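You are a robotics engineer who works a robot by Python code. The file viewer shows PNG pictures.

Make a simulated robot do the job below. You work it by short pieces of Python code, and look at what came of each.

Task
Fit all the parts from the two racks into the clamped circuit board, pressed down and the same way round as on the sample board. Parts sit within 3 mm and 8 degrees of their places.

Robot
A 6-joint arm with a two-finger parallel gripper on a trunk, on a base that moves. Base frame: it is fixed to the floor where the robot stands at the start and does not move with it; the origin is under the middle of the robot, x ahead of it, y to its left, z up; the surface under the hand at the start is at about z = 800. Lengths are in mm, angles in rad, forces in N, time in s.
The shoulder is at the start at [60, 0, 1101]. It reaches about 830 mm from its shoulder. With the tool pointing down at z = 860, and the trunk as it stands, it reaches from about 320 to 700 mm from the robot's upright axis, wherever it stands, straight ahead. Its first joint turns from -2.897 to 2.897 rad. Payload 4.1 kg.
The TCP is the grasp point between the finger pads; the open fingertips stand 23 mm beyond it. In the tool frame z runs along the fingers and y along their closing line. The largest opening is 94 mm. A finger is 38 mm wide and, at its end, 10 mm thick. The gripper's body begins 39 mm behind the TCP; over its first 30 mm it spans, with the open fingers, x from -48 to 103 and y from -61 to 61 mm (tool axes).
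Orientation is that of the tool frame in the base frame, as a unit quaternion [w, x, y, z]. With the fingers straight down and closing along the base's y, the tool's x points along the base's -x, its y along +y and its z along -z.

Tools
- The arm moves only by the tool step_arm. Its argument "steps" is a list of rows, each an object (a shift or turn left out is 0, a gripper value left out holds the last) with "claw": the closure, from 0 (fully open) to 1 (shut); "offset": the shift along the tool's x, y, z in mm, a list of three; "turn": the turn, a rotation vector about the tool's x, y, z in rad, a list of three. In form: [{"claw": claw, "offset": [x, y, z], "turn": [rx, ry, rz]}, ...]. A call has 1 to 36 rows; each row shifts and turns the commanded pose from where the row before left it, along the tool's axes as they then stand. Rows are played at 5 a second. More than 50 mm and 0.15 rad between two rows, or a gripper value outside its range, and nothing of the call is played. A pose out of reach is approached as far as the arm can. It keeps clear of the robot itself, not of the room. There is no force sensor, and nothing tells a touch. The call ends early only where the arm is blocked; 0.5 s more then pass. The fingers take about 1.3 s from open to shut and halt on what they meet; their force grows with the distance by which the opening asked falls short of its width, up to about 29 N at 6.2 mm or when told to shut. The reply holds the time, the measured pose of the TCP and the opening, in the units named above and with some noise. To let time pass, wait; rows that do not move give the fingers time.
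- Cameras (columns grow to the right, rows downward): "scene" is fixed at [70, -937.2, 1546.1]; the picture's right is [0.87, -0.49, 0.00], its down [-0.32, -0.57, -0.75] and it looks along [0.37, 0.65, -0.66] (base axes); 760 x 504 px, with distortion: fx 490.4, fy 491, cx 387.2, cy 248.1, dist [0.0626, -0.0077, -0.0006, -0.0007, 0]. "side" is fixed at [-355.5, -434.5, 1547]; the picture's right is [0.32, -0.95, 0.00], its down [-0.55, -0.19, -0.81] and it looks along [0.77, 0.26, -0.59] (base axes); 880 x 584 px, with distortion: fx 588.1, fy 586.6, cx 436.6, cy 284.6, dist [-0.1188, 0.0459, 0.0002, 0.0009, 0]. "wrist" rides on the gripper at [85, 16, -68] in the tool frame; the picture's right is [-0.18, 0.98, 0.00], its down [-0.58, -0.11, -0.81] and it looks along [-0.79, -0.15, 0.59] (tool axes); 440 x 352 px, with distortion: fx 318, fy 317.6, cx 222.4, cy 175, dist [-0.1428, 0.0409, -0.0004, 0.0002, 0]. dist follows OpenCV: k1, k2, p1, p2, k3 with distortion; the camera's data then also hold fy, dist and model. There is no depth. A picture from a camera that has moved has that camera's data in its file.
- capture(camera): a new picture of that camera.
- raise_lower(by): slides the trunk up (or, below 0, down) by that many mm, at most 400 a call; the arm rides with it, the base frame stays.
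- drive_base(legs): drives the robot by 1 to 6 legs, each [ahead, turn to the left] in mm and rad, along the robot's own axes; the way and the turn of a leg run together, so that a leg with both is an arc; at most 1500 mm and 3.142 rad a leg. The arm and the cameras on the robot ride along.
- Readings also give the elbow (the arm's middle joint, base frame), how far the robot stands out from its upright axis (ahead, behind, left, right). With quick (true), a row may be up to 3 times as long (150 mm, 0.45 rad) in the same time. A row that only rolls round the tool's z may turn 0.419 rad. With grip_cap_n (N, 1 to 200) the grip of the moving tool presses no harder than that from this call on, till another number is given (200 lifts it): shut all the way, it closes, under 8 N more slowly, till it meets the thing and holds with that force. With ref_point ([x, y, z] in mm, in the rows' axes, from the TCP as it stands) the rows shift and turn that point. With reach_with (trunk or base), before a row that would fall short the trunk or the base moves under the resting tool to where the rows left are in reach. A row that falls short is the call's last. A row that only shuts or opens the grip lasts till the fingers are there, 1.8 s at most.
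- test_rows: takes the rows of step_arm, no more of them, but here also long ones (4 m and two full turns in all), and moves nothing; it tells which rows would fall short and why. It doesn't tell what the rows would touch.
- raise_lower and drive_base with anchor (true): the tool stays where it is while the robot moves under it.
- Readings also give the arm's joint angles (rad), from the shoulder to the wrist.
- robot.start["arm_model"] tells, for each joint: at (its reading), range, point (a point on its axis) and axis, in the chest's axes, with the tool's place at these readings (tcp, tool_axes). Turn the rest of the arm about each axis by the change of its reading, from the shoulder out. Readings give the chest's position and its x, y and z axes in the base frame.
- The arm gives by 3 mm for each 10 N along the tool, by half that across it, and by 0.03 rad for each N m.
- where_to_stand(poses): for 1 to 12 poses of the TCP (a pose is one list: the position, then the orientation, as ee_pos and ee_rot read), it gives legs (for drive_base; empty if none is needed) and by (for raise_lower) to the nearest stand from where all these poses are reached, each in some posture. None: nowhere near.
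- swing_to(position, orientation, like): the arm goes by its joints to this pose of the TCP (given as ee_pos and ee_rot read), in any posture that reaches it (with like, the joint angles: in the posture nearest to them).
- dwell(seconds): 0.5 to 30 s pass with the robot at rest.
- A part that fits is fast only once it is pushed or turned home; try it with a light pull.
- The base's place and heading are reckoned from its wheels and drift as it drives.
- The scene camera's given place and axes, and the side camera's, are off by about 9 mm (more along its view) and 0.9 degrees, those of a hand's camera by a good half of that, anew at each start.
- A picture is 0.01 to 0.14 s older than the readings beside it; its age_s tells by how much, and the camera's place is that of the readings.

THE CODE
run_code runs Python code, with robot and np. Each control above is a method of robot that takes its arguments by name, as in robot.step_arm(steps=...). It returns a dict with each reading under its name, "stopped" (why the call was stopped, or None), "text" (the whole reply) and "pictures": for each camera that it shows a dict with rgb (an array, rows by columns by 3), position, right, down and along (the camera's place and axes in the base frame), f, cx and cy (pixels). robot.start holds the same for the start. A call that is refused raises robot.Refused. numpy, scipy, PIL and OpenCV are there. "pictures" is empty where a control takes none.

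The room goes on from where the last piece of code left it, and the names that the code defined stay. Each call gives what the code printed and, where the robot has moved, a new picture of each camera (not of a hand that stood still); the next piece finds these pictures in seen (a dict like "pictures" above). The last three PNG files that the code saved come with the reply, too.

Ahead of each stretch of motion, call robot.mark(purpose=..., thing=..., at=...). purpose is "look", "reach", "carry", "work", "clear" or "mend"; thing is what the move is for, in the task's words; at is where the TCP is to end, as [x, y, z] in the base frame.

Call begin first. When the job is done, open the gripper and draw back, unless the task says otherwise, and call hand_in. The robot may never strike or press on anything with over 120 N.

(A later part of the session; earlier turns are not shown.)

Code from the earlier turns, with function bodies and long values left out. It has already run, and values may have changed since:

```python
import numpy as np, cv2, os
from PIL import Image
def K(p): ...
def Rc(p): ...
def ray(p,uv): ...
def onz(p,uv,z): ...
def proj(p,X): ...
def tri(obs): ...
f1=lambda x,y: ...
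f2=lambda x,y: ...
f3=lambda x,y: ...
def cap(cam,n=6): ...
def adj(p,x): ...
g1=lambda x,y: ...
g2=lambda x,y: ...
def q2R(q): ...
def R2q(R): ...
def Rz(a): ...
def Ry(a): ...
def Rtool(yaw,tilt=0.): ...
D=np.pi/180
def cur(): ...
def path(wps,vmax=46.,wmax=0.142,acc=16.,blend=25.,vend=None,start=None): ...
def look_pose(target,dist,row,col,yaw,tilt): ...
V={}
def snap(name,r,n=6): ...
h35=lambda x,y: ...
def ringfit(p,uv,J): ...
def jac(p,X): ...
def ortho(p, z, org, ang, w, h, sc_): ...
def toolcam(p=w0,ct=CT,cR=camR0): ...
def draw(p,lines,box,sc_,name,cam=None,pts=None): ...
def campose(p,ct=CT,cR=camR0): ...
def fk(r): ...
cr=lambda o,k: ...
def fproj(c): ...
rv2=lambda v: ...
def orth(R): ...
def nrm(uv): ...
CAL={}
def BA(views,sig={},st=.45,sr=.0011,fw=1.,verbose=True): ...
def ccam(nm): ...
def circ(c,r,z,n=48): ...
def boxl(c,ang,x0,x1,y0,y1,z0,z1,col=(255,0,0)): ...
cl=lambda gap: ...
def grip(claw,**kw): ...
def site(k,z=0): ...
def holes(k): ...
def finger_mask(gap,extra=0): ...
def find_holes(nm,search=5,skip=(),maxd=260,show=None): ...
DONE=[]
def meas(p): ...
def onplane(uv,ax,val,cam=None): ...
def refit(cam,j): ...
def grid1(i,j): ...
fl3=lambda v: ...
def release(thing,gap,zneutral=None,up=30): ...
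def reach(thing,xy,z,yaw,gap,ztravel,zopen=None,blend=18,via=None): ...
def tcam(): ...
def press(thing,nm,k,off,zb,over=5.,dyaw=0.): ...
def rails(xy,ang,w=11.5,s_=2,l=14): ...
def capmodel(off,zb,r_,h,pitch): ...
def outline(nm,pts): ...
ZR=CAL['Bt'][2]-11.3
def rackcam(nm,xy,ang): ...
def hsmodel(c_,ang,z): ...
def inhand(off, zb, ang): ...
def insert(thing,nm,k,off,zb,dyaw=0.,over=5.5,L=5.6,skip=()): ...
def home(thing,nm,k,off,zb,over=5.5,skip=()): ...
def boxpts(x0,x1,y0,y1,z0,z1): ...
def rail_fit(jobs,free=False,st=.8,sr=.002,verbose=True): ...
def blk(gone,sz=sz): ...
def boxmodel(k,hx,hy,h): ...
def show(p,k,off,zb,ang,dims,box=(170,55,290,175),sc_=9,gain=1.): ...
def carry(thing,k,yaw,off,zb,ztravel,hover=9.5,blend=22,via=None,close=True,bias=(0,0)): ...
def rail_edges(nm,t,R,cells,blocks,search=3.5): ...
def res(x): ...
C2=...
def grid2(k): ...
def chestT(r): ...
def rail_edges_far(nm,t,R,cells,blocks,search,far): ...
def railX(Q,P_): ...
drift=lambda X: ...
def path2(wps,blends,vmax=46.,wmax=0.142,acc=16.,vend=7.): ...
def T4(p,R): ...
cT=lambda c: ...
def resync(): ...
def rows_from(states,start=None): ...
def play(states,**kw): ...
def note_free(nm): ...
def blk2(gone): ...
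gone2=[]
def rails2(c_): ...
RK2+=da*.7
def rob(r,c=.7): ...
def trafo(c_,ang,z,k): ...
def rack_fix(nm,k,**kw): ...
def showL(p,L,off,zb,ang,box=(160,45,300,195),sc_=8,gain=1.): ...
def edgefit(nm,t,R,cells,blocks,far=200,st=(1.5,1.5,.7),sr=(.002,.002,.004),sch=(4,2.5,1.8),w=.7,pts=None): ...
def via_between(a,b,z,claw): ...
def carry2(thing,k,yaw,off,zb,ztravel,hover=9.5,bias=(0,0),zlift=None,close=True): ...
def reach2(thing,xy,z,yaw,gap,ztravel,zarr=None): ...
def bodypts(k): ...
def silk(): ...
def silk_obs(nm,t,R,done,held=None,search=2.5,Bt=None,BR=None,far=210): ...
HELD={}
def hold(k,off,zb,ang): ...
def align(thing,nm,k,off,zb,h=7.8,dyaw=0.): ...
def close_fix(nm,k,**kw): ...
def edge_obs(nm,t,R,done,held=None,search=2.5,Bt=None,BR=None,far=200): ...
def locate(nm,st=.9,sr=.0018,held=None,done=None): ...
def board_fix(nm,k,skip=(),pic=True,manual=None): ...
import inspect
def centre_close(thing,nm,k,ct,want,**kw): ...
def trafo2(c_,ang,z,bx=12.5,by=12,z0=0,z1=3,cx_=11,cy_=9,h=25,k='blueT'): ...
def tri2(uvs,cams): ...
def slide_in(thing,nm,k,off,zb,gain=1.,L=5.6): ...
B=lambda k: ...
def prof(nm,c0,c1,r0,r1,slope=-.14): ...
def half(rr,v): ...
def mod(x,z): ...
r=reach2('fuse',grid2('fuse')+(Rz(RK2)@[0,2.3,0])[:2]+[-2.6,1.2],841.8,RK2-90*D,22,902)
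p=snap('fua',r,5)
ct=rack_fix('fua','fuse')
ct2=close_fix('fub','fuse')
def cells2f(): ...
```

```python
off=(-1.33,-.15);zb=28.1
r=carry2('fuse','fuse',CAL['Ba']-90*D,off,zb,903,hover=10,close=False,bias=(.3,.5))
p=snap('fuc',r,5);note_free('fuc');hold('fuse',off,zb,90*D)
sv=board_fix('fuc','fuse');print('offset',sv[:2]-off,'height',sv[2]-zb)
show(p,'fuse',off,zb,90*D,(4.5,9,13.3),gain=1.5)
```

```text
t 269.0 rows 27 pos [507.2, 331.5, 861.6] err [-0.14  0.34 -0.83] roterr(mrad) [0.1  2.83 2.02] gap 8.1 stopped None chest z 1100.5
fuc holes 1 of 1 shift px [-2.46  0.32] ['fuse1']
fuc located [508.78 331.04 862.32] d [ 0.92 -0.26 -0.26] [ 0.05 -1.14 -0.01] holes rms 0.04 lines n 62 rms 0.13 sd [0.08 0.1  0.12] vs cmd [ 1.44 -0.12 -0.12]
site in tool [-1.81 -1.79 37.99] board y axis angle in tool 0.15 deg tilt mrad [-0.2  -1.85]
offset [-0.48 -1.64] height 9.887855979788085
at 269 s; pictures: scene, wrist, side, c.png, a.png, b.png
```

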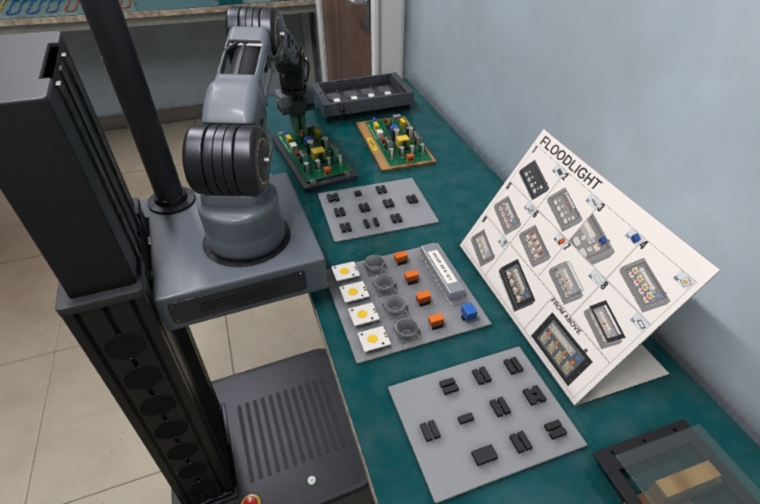

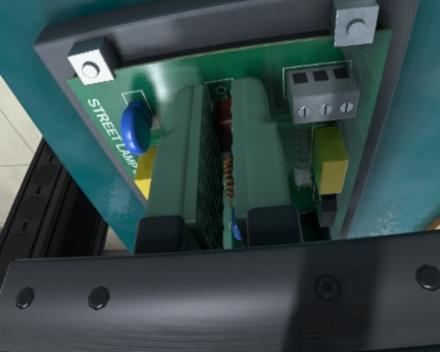

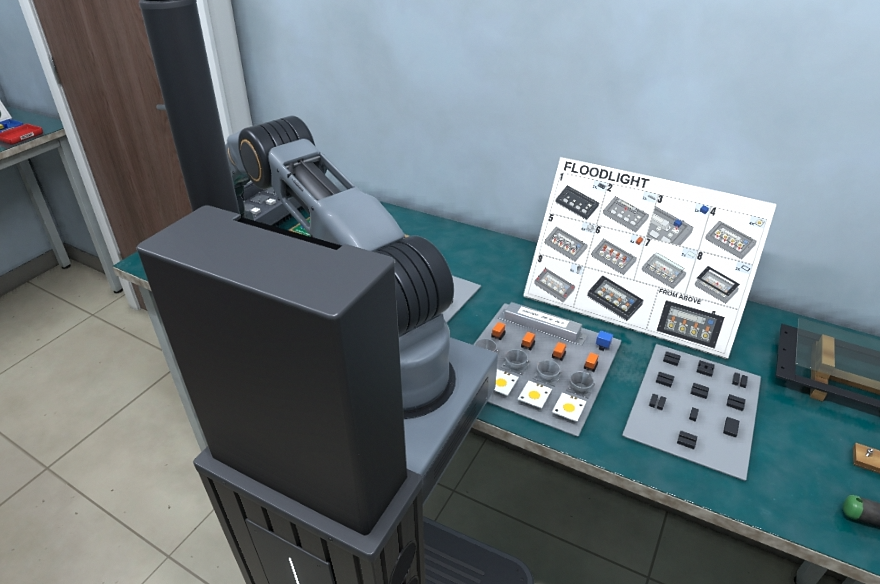

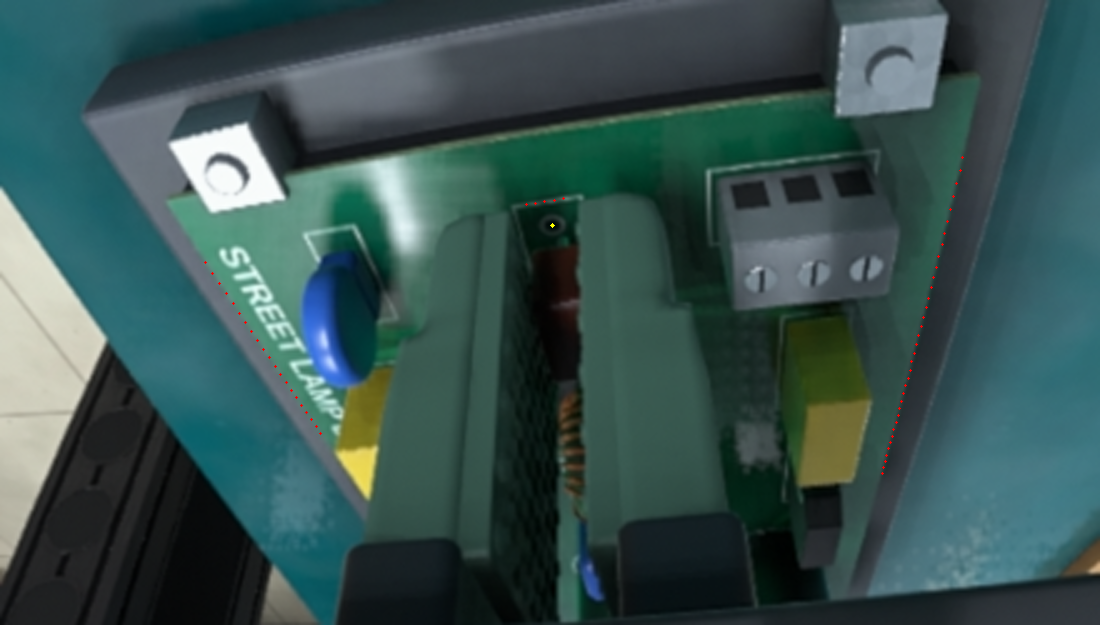

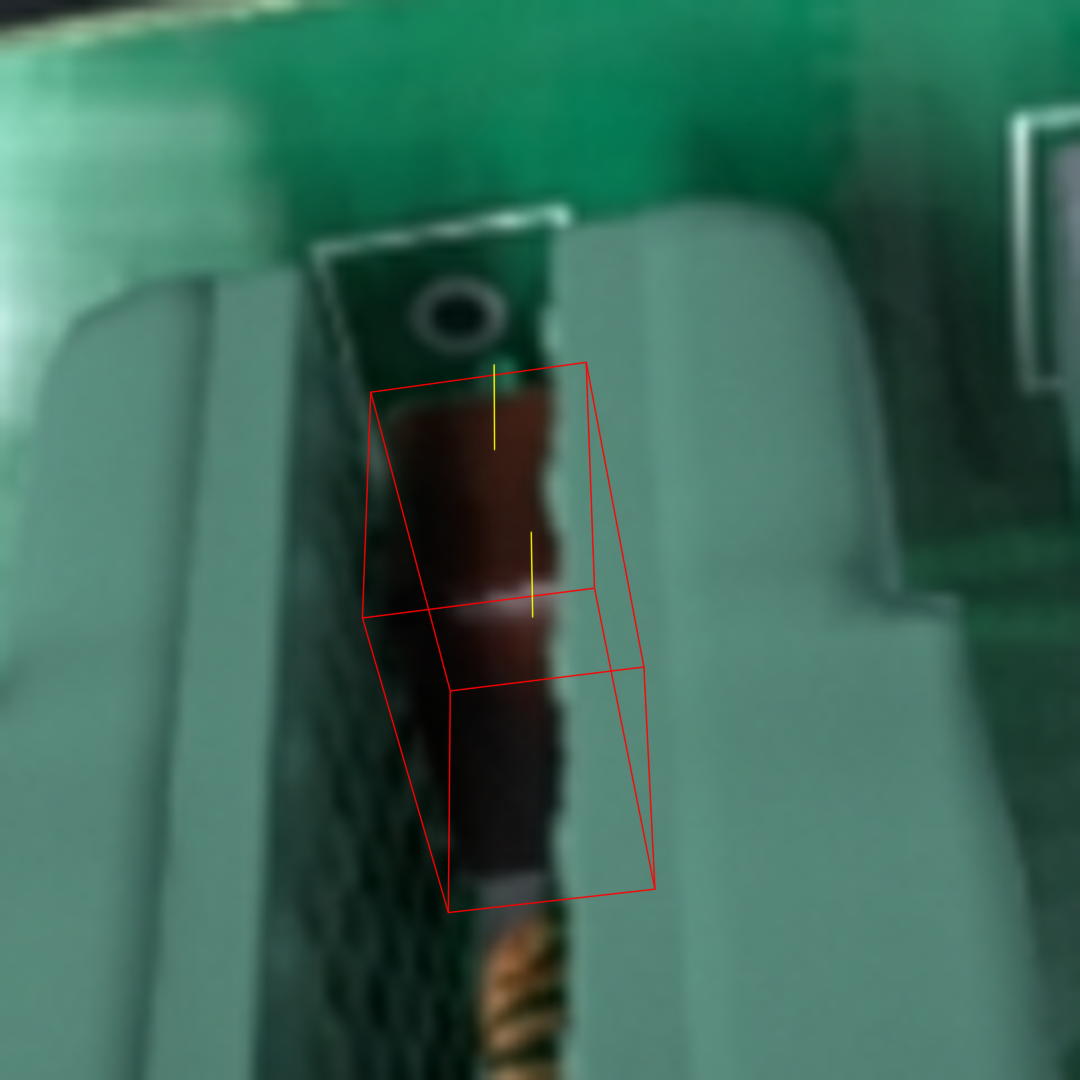

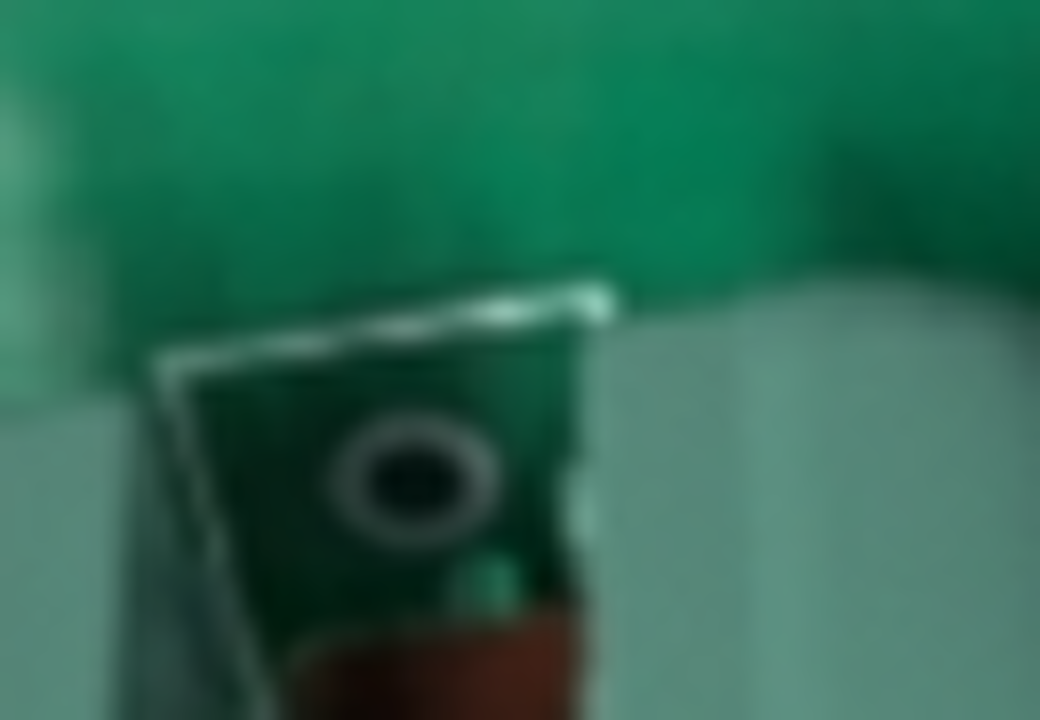

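```python
off=(off[0],-.1)
nm=align('fuse','fuc','fuse',(off[0]-.05,off[1]-.2),zb,h=8.0)
show(V[nm],'fuse',off,zb,90*D,(4.5,9,13.3),gain=1.5)
```

```text
align [-1.54 -0.33 -9.88]
t 269.6 rows 1 pos [506.5, 331.6, 861.2] err [0.7  0.77 0.65] roterr(mrad) [0.1  2.83 2.02] gap 8.1 stopped None chest z 1100.5
no holes
fuch located [507.22 330.67 860.85] d [ 0.75 -0.75 -0.43] [ 0.05 -0.28 -0.39] holes rms 0.00 lines n 62 rms 0.09 sd [0.15 0.13 0.11] vs cmd [ 1.42 -0.16  0.3 ]
site in tool [-1.39 -0.24 36.51] board y axis angle in tool 0.14 deg tilt mrad [ 1.34 -2.51]
offset [-0.01  0.06] height 8.414561440137462
at 270 s; pictures: scene, wrist, side, a.png, b.png
```

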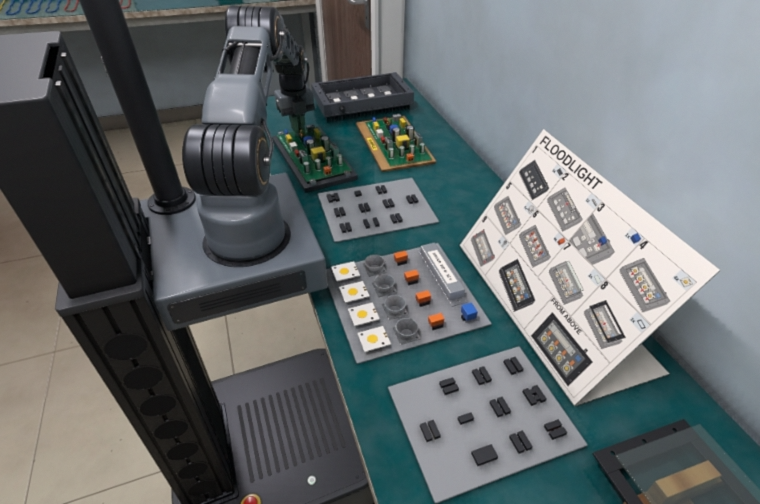

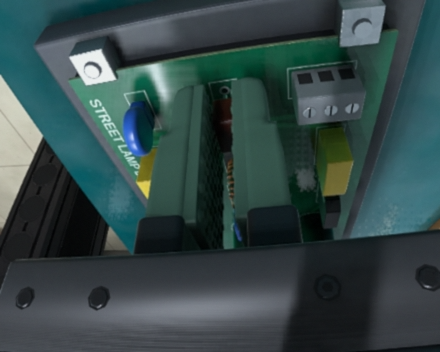

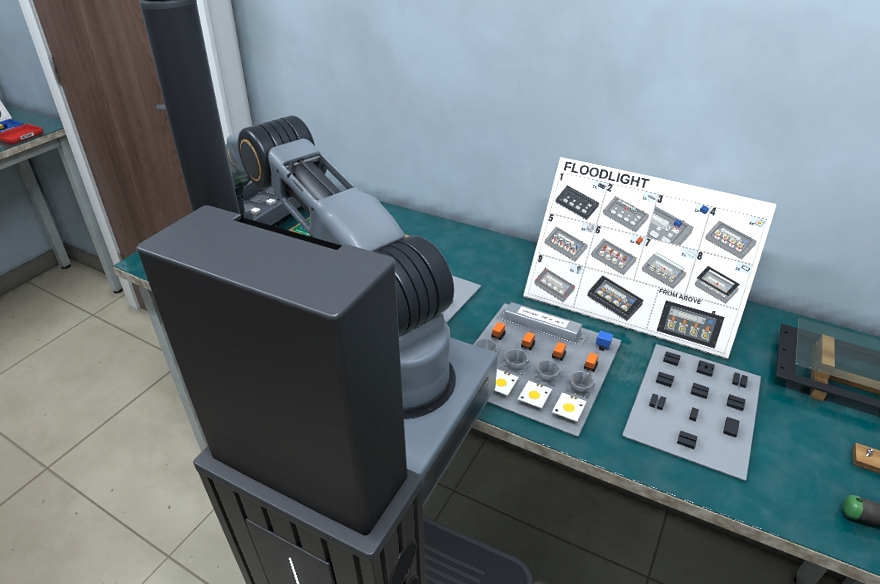

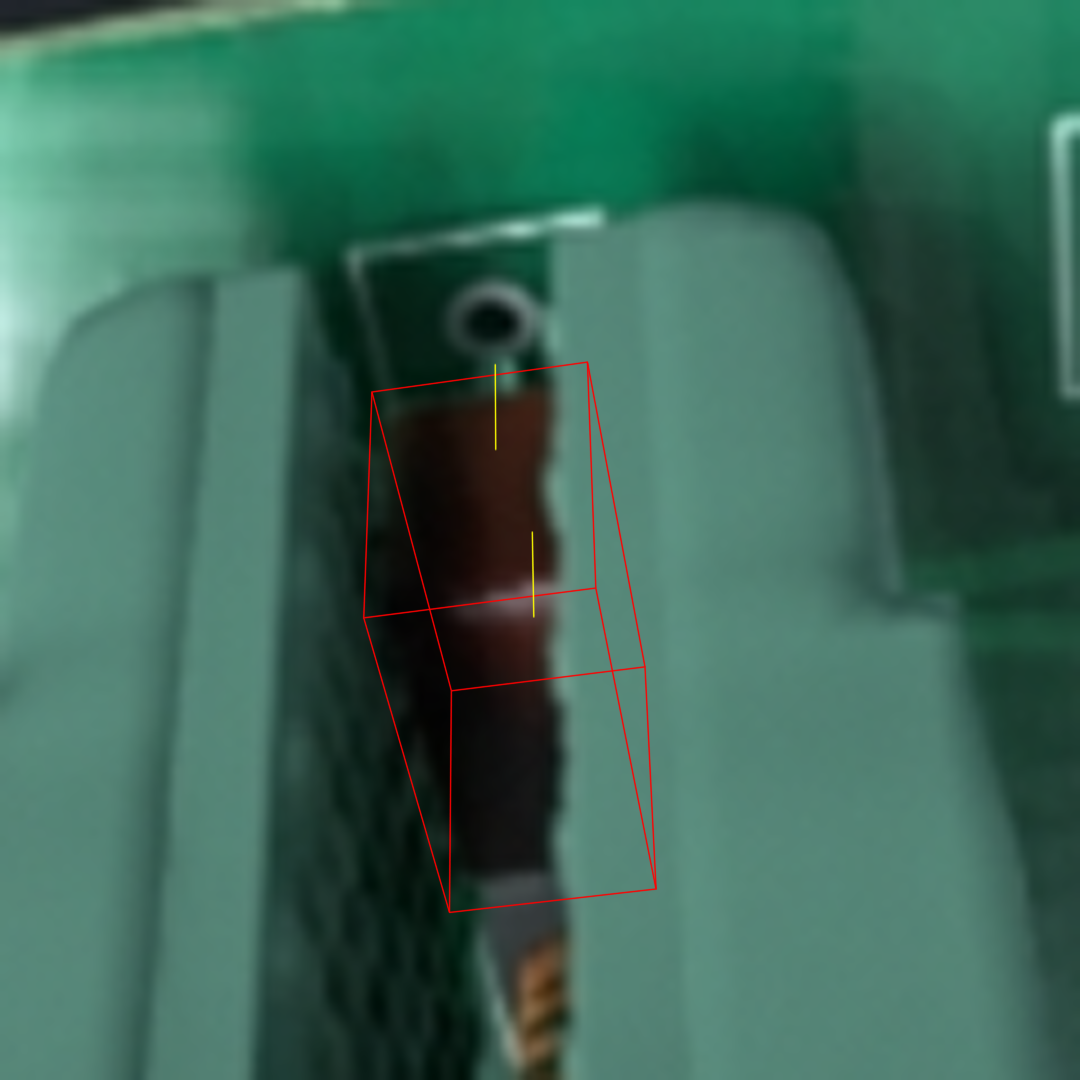

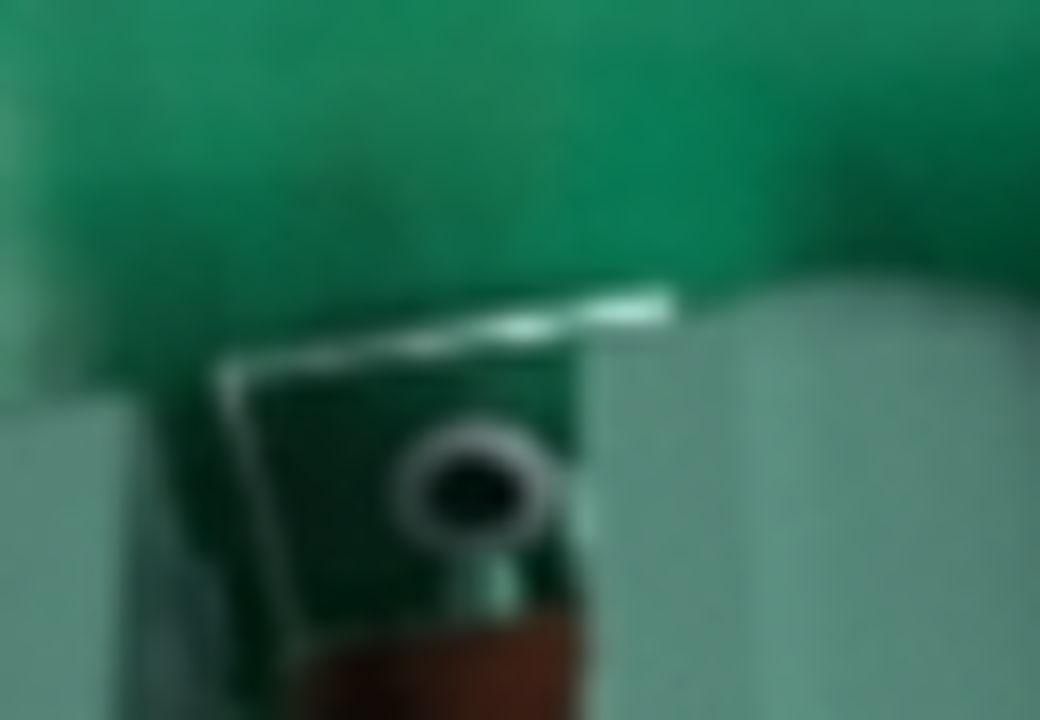

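```python
p,sv=insert('fuse',nm,'fuse',off,zb,over=6)
show(p,'fuse',off,zb,90*D,(4.5,9,13.3),gain=1.5)
```

```text
correction [-0.16 -0.04 -8.41]
t 270.5 rows 3 pos [507.2, 331.7, 857.1] err [1.56 0.91 2.57] roterr(mrad) [2.93 2.72 2.02] gap 8.1 stopped None chest z 1100.6
no holes
fuch1 located [507.08 330.5  857.17] d [ 0.3  -0.48 -0.49] [ 0.03 -0.03 -0.28] holes rms 0.00 lines n 64 rms 0.08 sd [0.11 0.13 0.11] vs cmd [ 1.44 -0.29  2.64]
site in tool [-1.27 -0.14 32.83] board y axis angle in tool 0.11 deg tilt mrad [ 3.27 -1.83]
height over seat 4.73 offset [ 0.06 -0.04]
NOT ENTERED
at 271 s; pictures: scene, wrist, side, c.png, a.png, b.png
```

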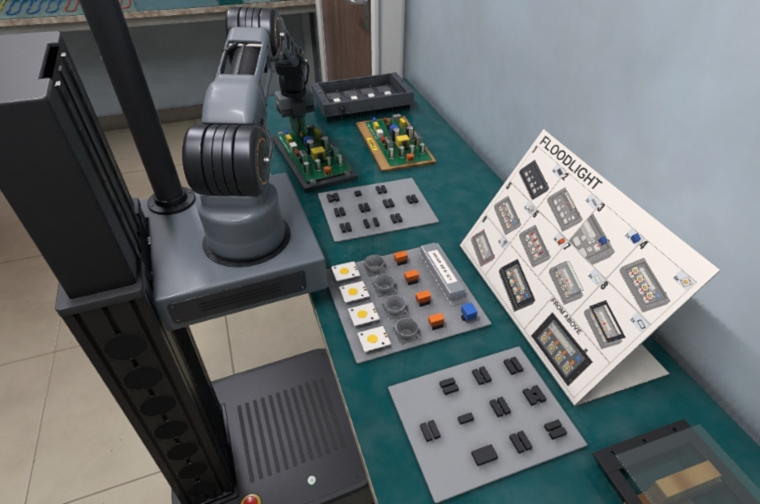

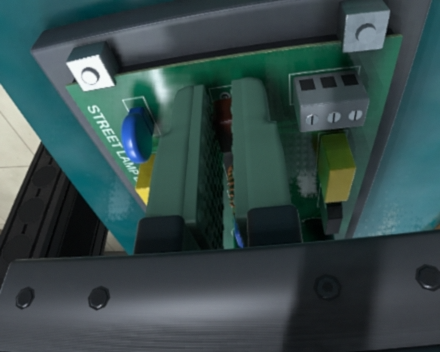

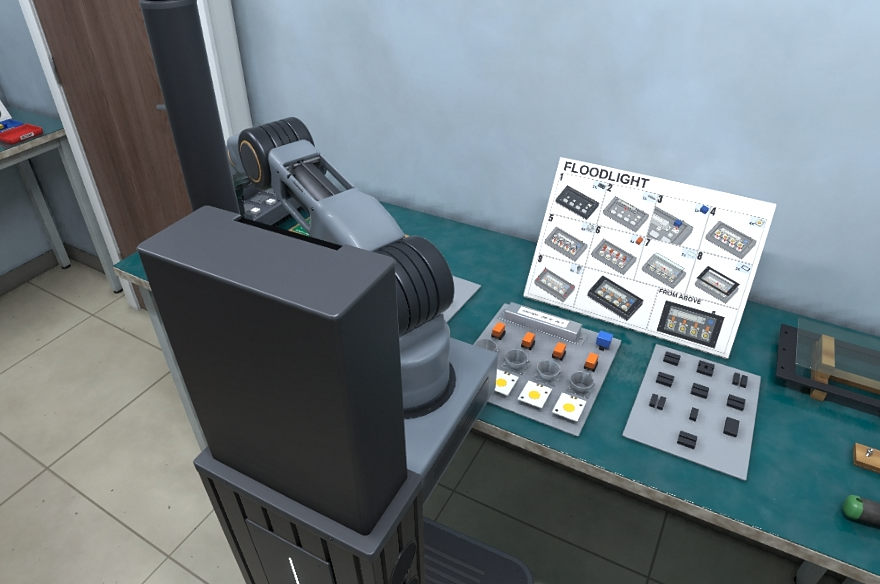

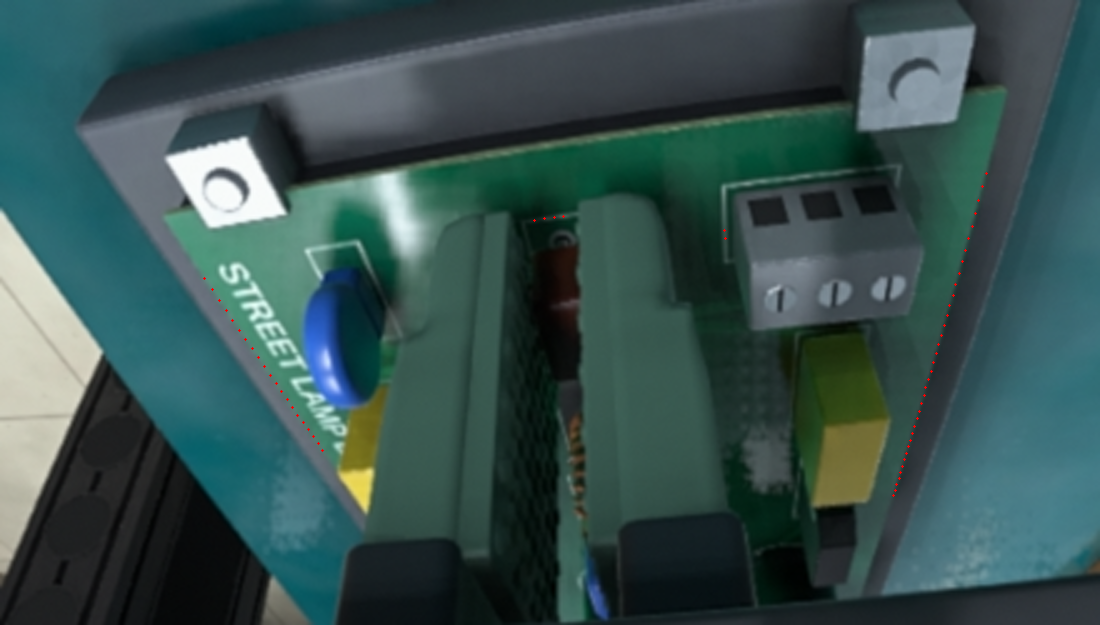

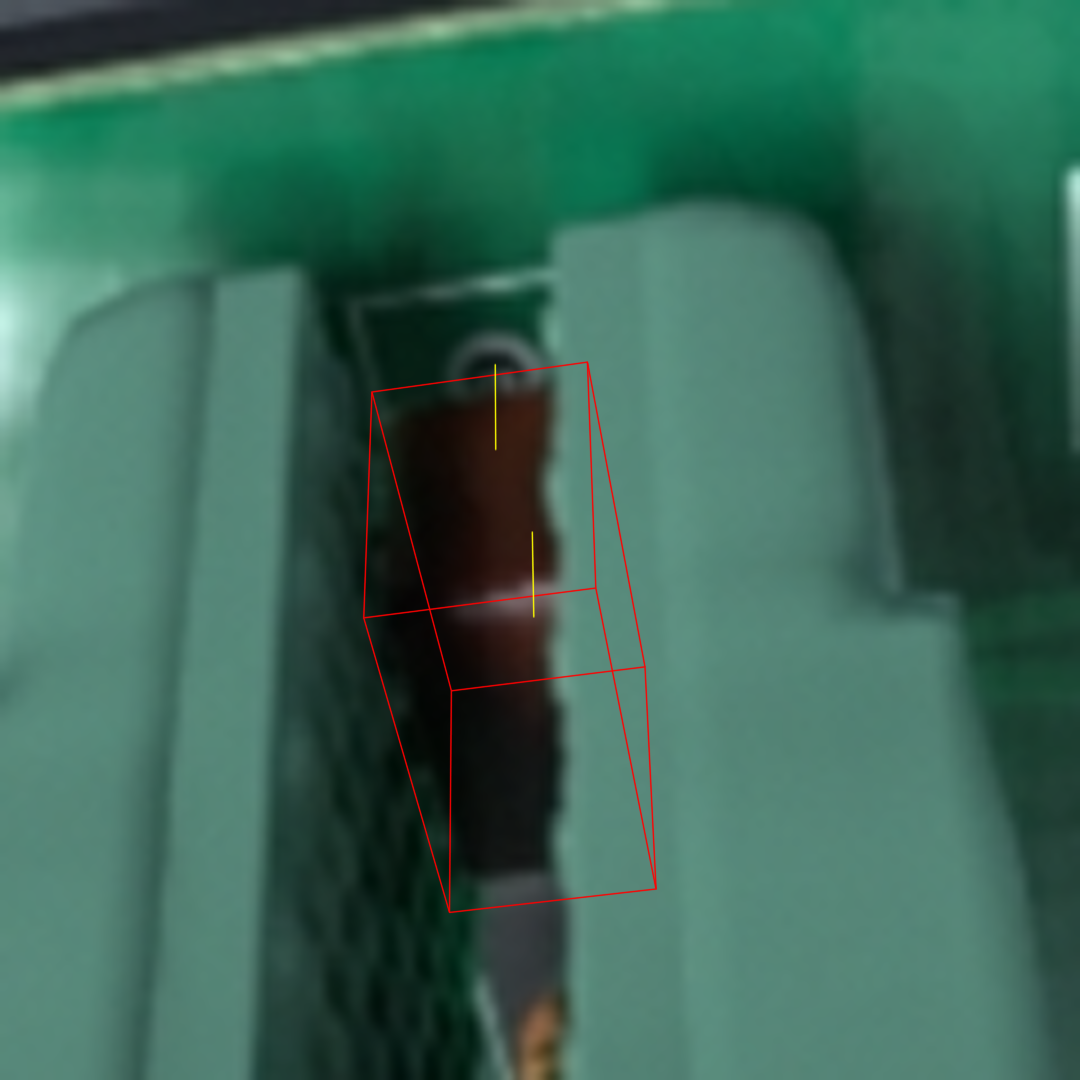

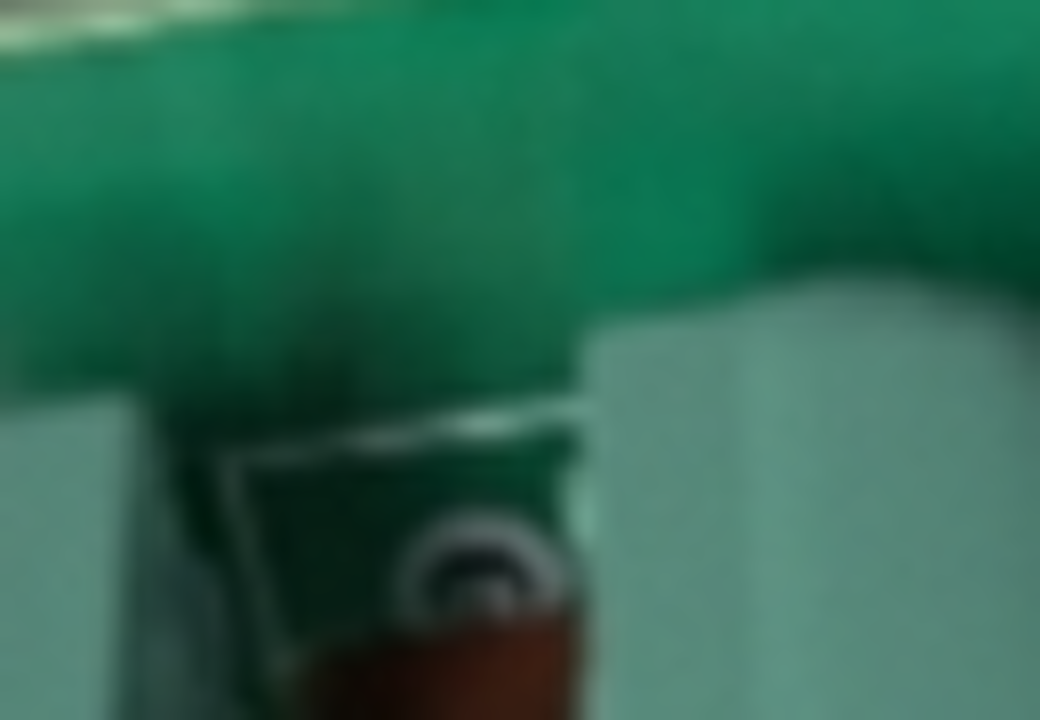

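```python
p,sv=home('fuse',nm,'fuse',off,zb,6)
show(p,'fuse',off,zb,90*D,(4.5,9,13.3),gain=1.5)
```

```text
t 271.1 rows 2 pos [506.7, 330.7, 851.8] err [ 1.06 -0.09  5.67] roterr(mrad) [4.29 1.26 2.02] gap 8.1 stopped None chest z 1101.2
no holes
fuch2 located [507.04 330.46 852.63] d [ 0.56 -0.24 -0.27] [ 0.02 -0.18 -0.26] holes rms 0.00 lines n 65 rms 0.08 sd [0.09 0.15 0.1 ] vs cmd [ 1.4  -0.32  6.49]
site in tool [-1.26 -0.14 28.29] board y axis angle in tool 0.13 deg tilt mrad [ 4.64 -0.93]
height over seat 0.19 offset [ 0.07 -0.04]
at 271 s; pictures: scene, wrist, side, c.png, a.png, b.png
```

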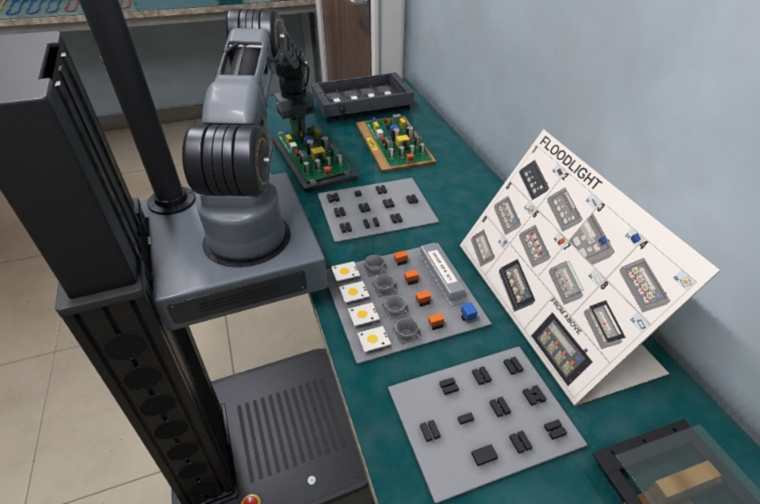

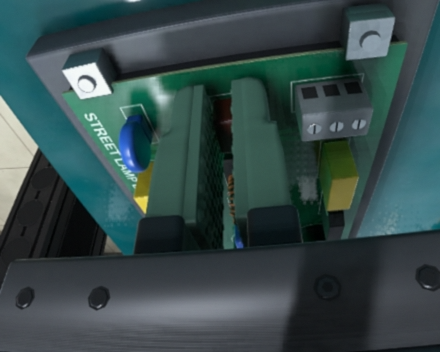

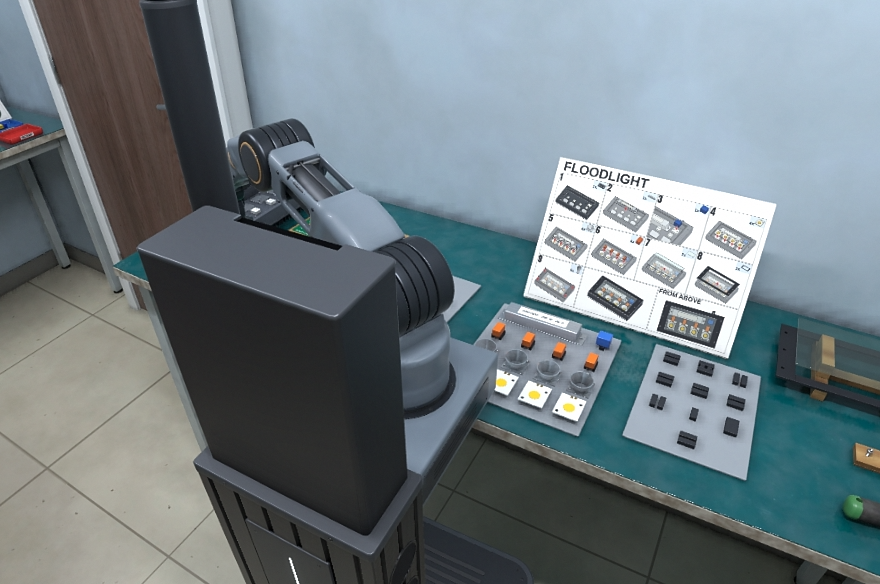

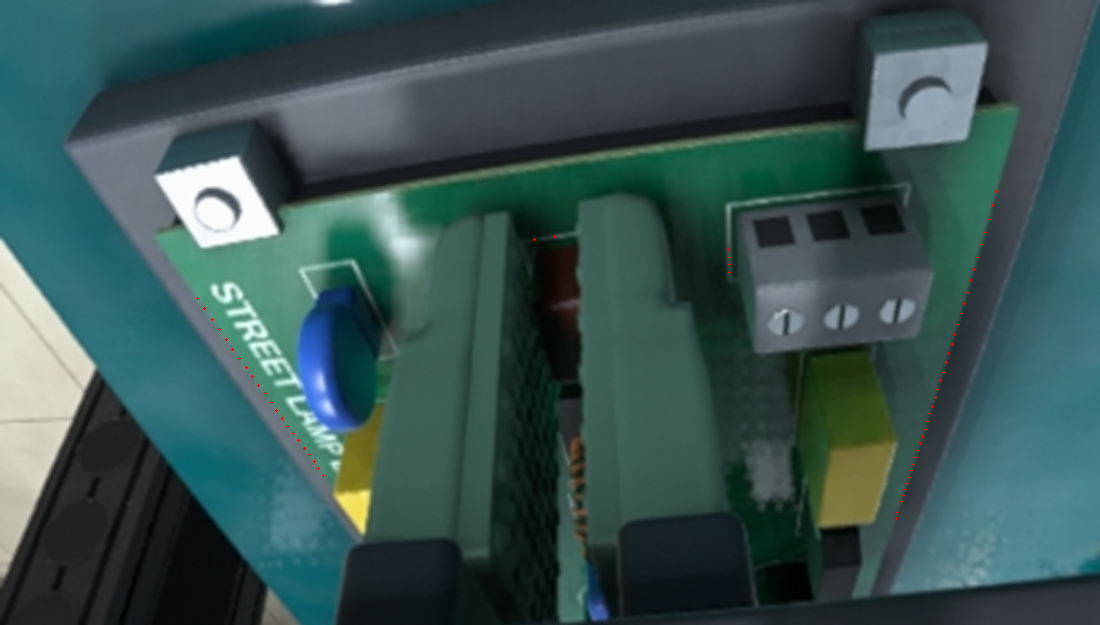

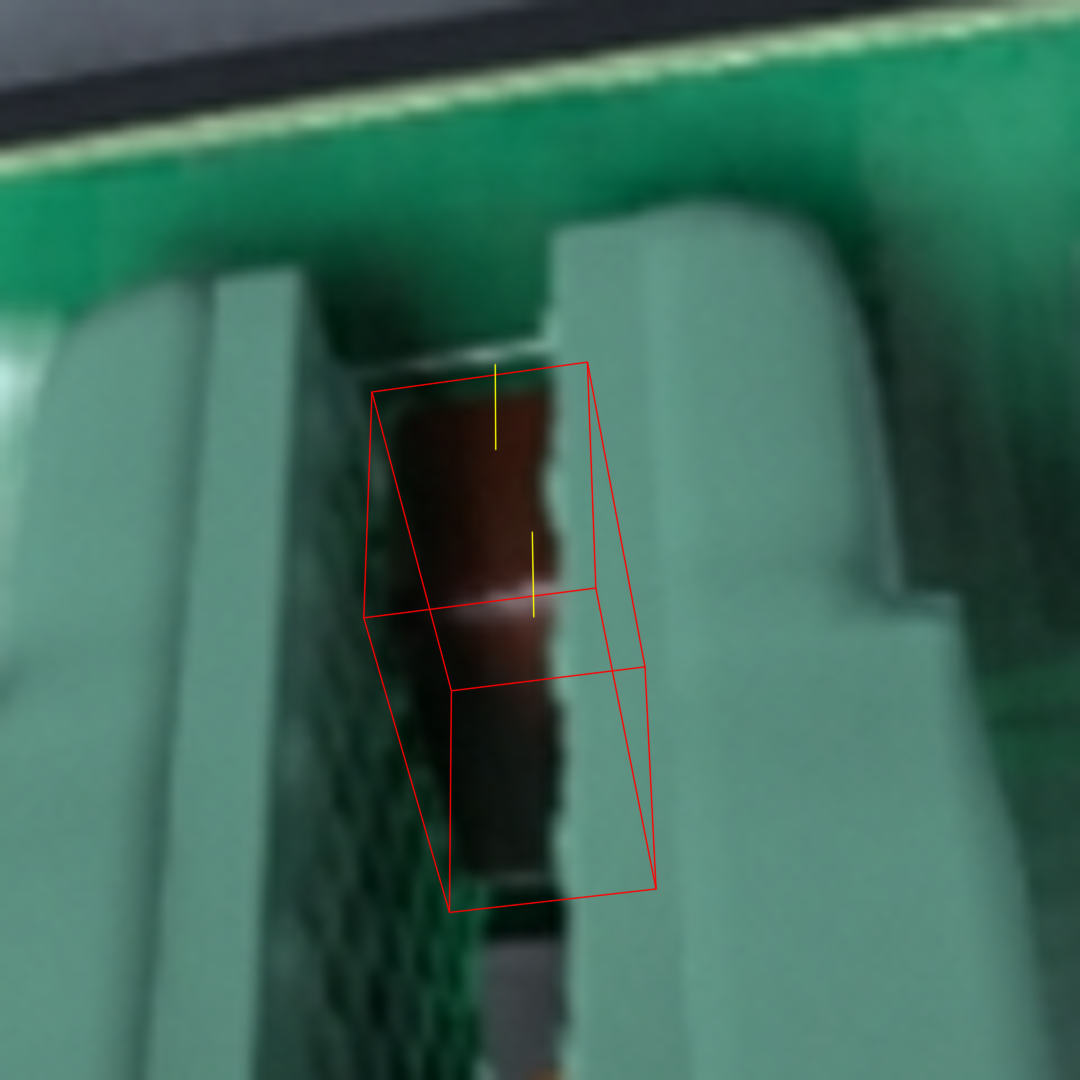

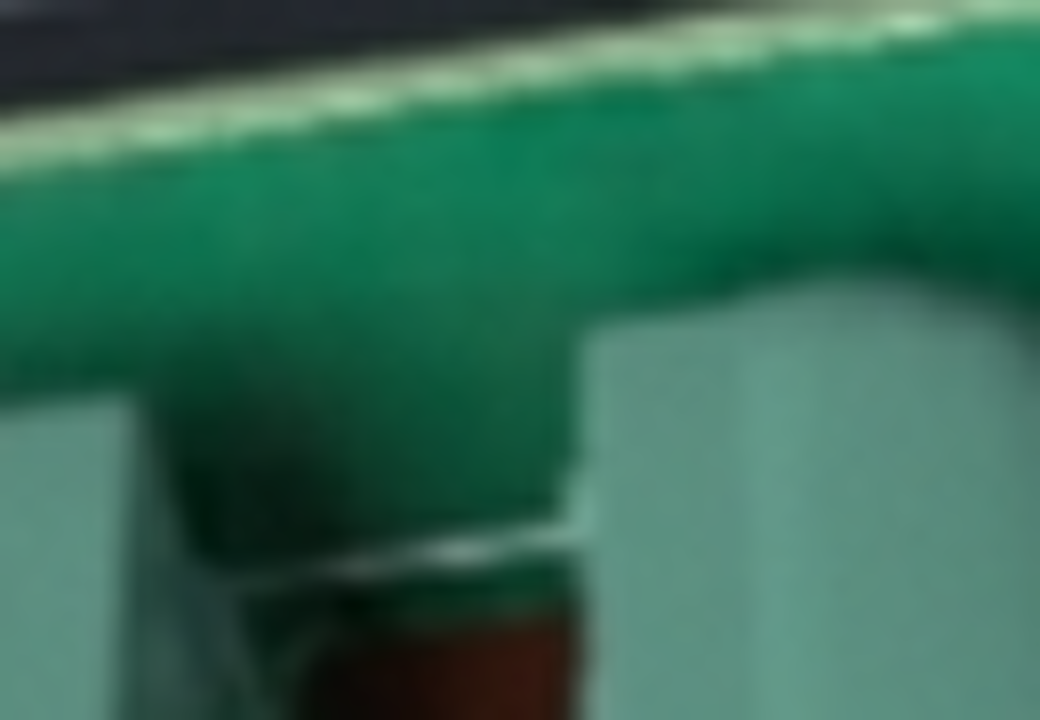

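```python
release('fuse',16,CAL['neutral']+.1);DONE.append('fuse');gone2.append('fuse');HELD.clear()
c=cur();a=c.copy();a[2]=900;e=c.copy();e[:3]=[c[0]+8,c[1]+28,955];e[5]=0
robot.mark(purpose='clear',thing='circuit board',at=fl3(e[:3]))
st=path2([a,e],[(12,20)],vend=9);st[:,5]=np.where(st[:,2]>890,0,c[5])
print(robot.test_rows(steps=rows_from(st))['text'][:200]);print(st)
r=play(st)
p=snap('end',r,6)
Image.fromarray(cv2.resize(np.clip(p['f32'],0,255).astype(np.uint8),None,fx=3.2,fy=3.2,interpolation=cv2.INTER_CUBIC)).save('a.png')
```

```text
t 272.0 rows 2 pos [506.8, 330.6, 850.4] err [ 1.16 -0.19 -1.83] roterr(mrad) [4.29 1.26 2.02] gap 16.0 stopped None chest z 1100.5
every row is in reach
[[505.64 330.79 862.06  -1.64   0.     0.83]
 [505.64 330.79 886.44  -1.64   0.     0.83]
 [507.92 338.78 915.67  -1.64   0.     0.  ]
 [510.88 349.14 936.04  -1.64   0.     0.  ]
 [512.81 355.88 949.28  -1.64   0.     0.  ]
 [513.64 358.79 955.    -1.64   0.     0.  ]]
t 273.7 rows 6 pos [514.2, 358.7, 955.3] err [ 0.56 -0.09  0.3 ] roterr(mrad) [-2.72  2.93  0.66] gap 94.1 stopped None chest z 1100.6
at 274 s; pictures: scene, wrist, side, a.png
```

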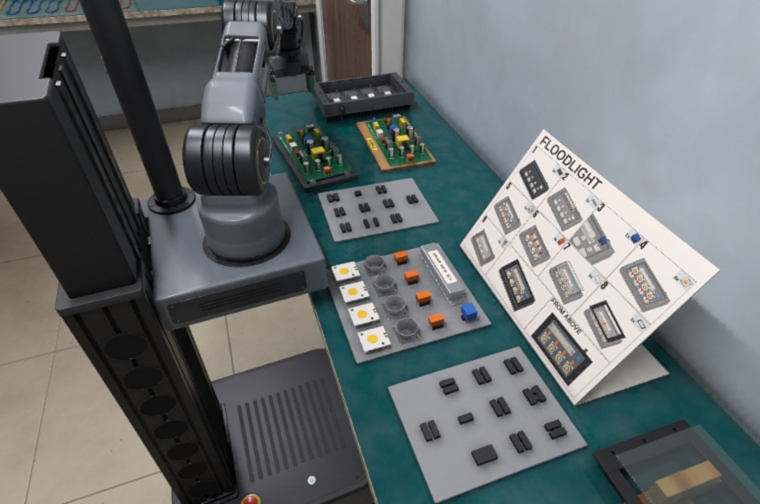

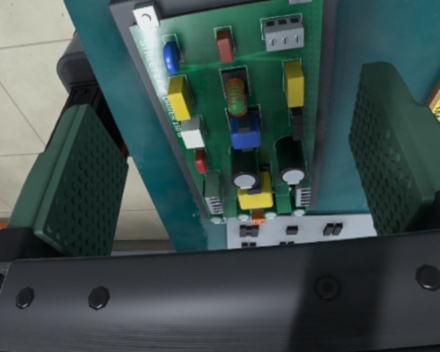

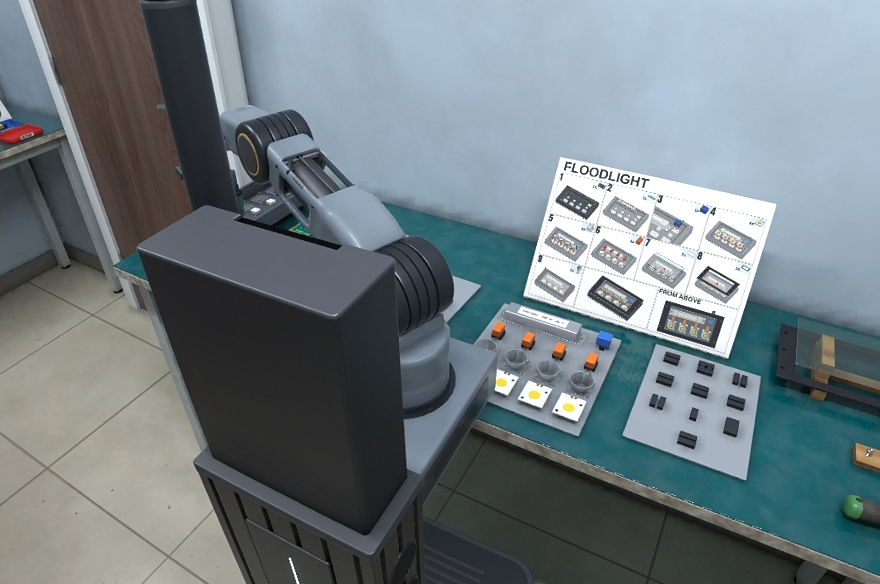

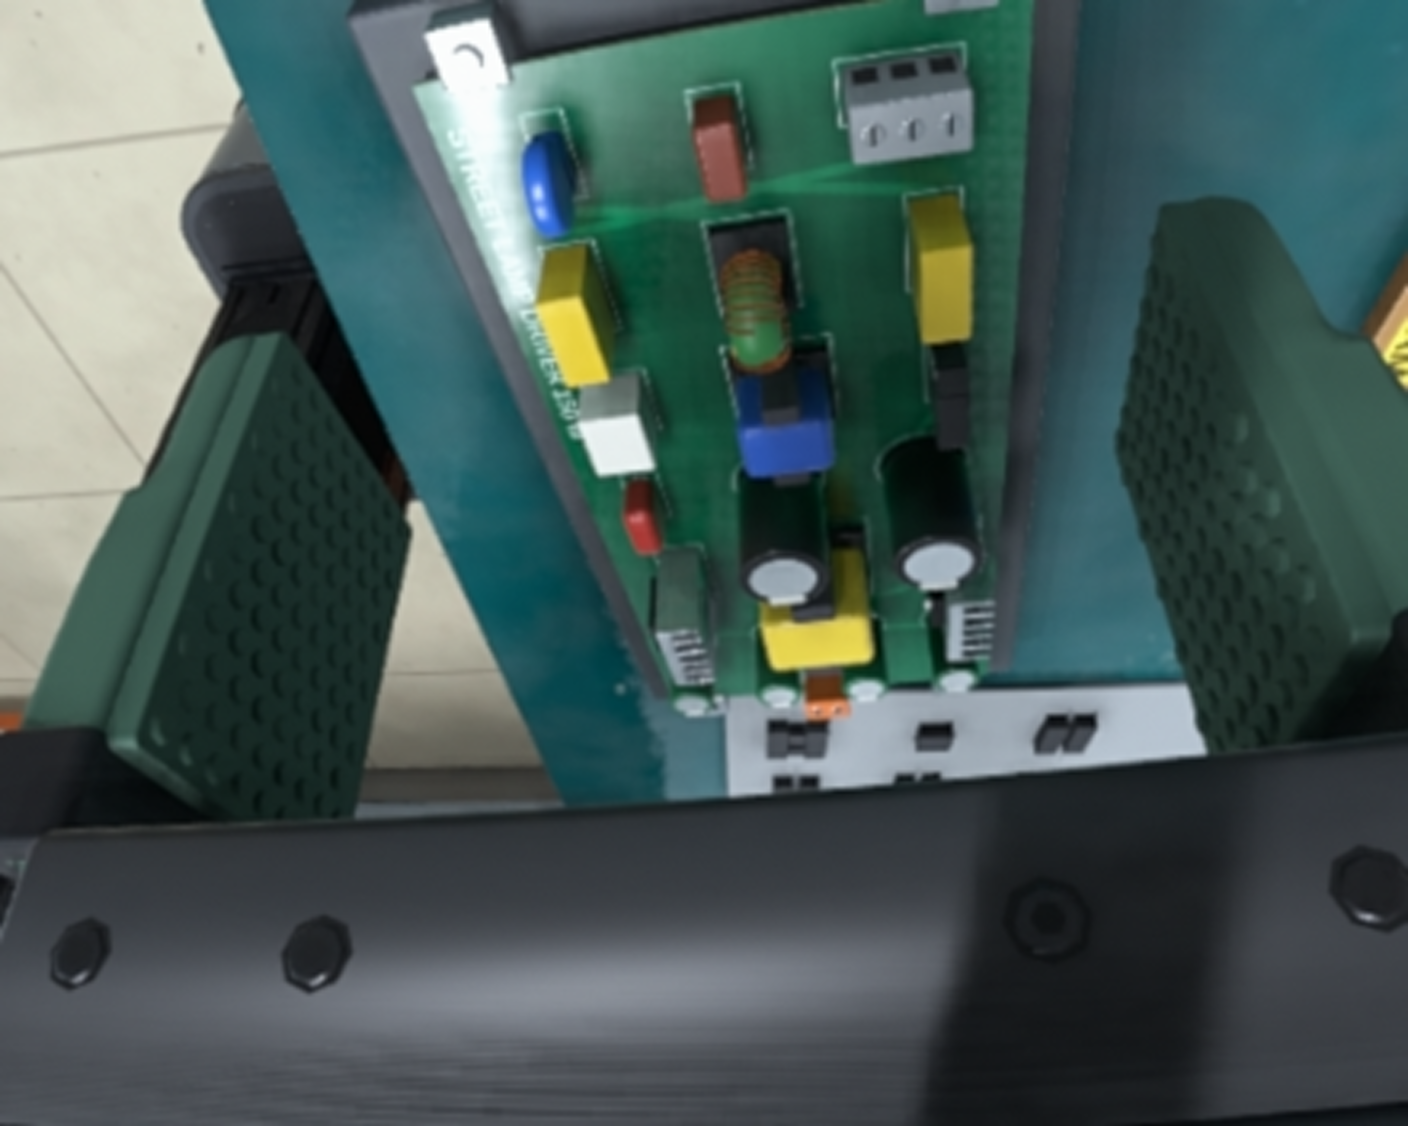

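```python
s=cap('scene',10)
Image.fromarray(cv2.resize(np.clip(s['f32'][105:200,268:445]*1.25,0,255).astype(np.uint8),None,fx=8,fy=8,interpolation=cv2.INTER_CUBIC)).save('s.png')
sv=board_fix('end','fuse',pic=False)
H={'gray':(11.7,6.5,16.3),'fuse':(4.5,9,13),'yN':(5.5,13,19.5),'yF':(5.5,13,19.5),'bridge':(4,12,19),'blueT':(11,9,24.5),'white':(8,10.5,16),'yelT':(16,13,33),'orange':(8,6.5,16.3)}
L=[]
for k,(a,b,h) in H.items():
    s_=site(k);Rb=Rz(CAL['Ba']);L.append((np.array([[-a,-b,h],[a,-b,h],[a,b,h],[-a,b,h],[-a,-b,h]])@Rb.T+s_,(255,0,0)))
for k in['bkM','bkF']:s_=site(k);L.append((circ(s_[:2],9.3,s_[2]+36),(255,0,0)))
draw(ccam('end'),L,(130,0,330,230),6,'a.png')
print(list(V))
# which stored views show the sample board best
C=np.array([700.,230,830])
for nm in V:
    try:
        q=ccam(nm);d=C-q['position'];zc=d@q['along']
        if zc>0:
            u=proj(q,C[None])[0]
            if 0<u[0]<440 and 0<u[1]<250 and np.hypot(d@q['right'],d@q['down'])/zc<1:print(nm,u,np.linalg.norm(d))
    except Exception as e:pass
```

```text
no holes
end located [513.84 358.32 955.84] d [0. 0. 0.] [0. 0. 0.] holes rms 0.00 lines n 0 rms 0.00 sd [0.9 0.9 0.9] vs cmd [ 0.2  -0.47  0.84]
site in tool [-29.2   -4.66 131.56] board y axis angle in tool 0.10 deg tilt mrad [-1.27 -2.04]
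['A', 'B', 'C', '0', 'g1a', 'g1b', 'g1c', 'g1d', 'g1e', 'g1f', 'g1g', 'g3a', 'g3c', 'g3e', 'g4a', 'g4c', 'g4e', 'g2a', 'g2c', 'g2e', 'g2f', 'g2g', 'g2h', 'hAa', 'hAc', 'hAc1', 'hAc2', 'bAa', 'bAc', 'bAc1', 'bAc2', 'ra', 'rc', 'rc1', 'rc2', 'rc3', 'wa', 'wc', 'wc1', 'wc2', 'ta', 'tc', 'tc1', 'tc2', 'da', 'dc', 'dc1', 'dc2', 'drv', 'R2', 'yTa', 'yTc', 'yTch', 'yTch1', 'yTch2', 'oa', 'ob', 'oc', 'oc1', 'oc2', 'hBa', 'hBb', 'hBc', 'hBch', 'hBch1', 'hBch2', 'kBa', 'kBb', 'kBc', 'kBc1', 'kBc2', 'bTa', 'bTb', 'bTc', 'bTc1', 'bTc2', 'bra', 'brb', 'brc', 'brch', 'brch1', 'brch2', 'y2a', 'y2b', 'y2c', 'y2c1', 'y2c1s', 'y2c2', 'y1a', 'y1b', 'y1c', 'y1c1', 'y1c2', 'gra', 'grb', 'grc', 'grc1', 'grc2', 'fua', 'fub', 'fuc', 'fuch', 'fuch1', 'fuch2', 'end']
C [216.37 235.5 ] 402.6895312409092
0 [309.48 112.68] 395.08539032511044
g3c [ 34.91 233.01] 296.89507189227237
g4c [  5.08 236.08] 314.8509570241382
at 274 s; pictures: s.png, a.png
```

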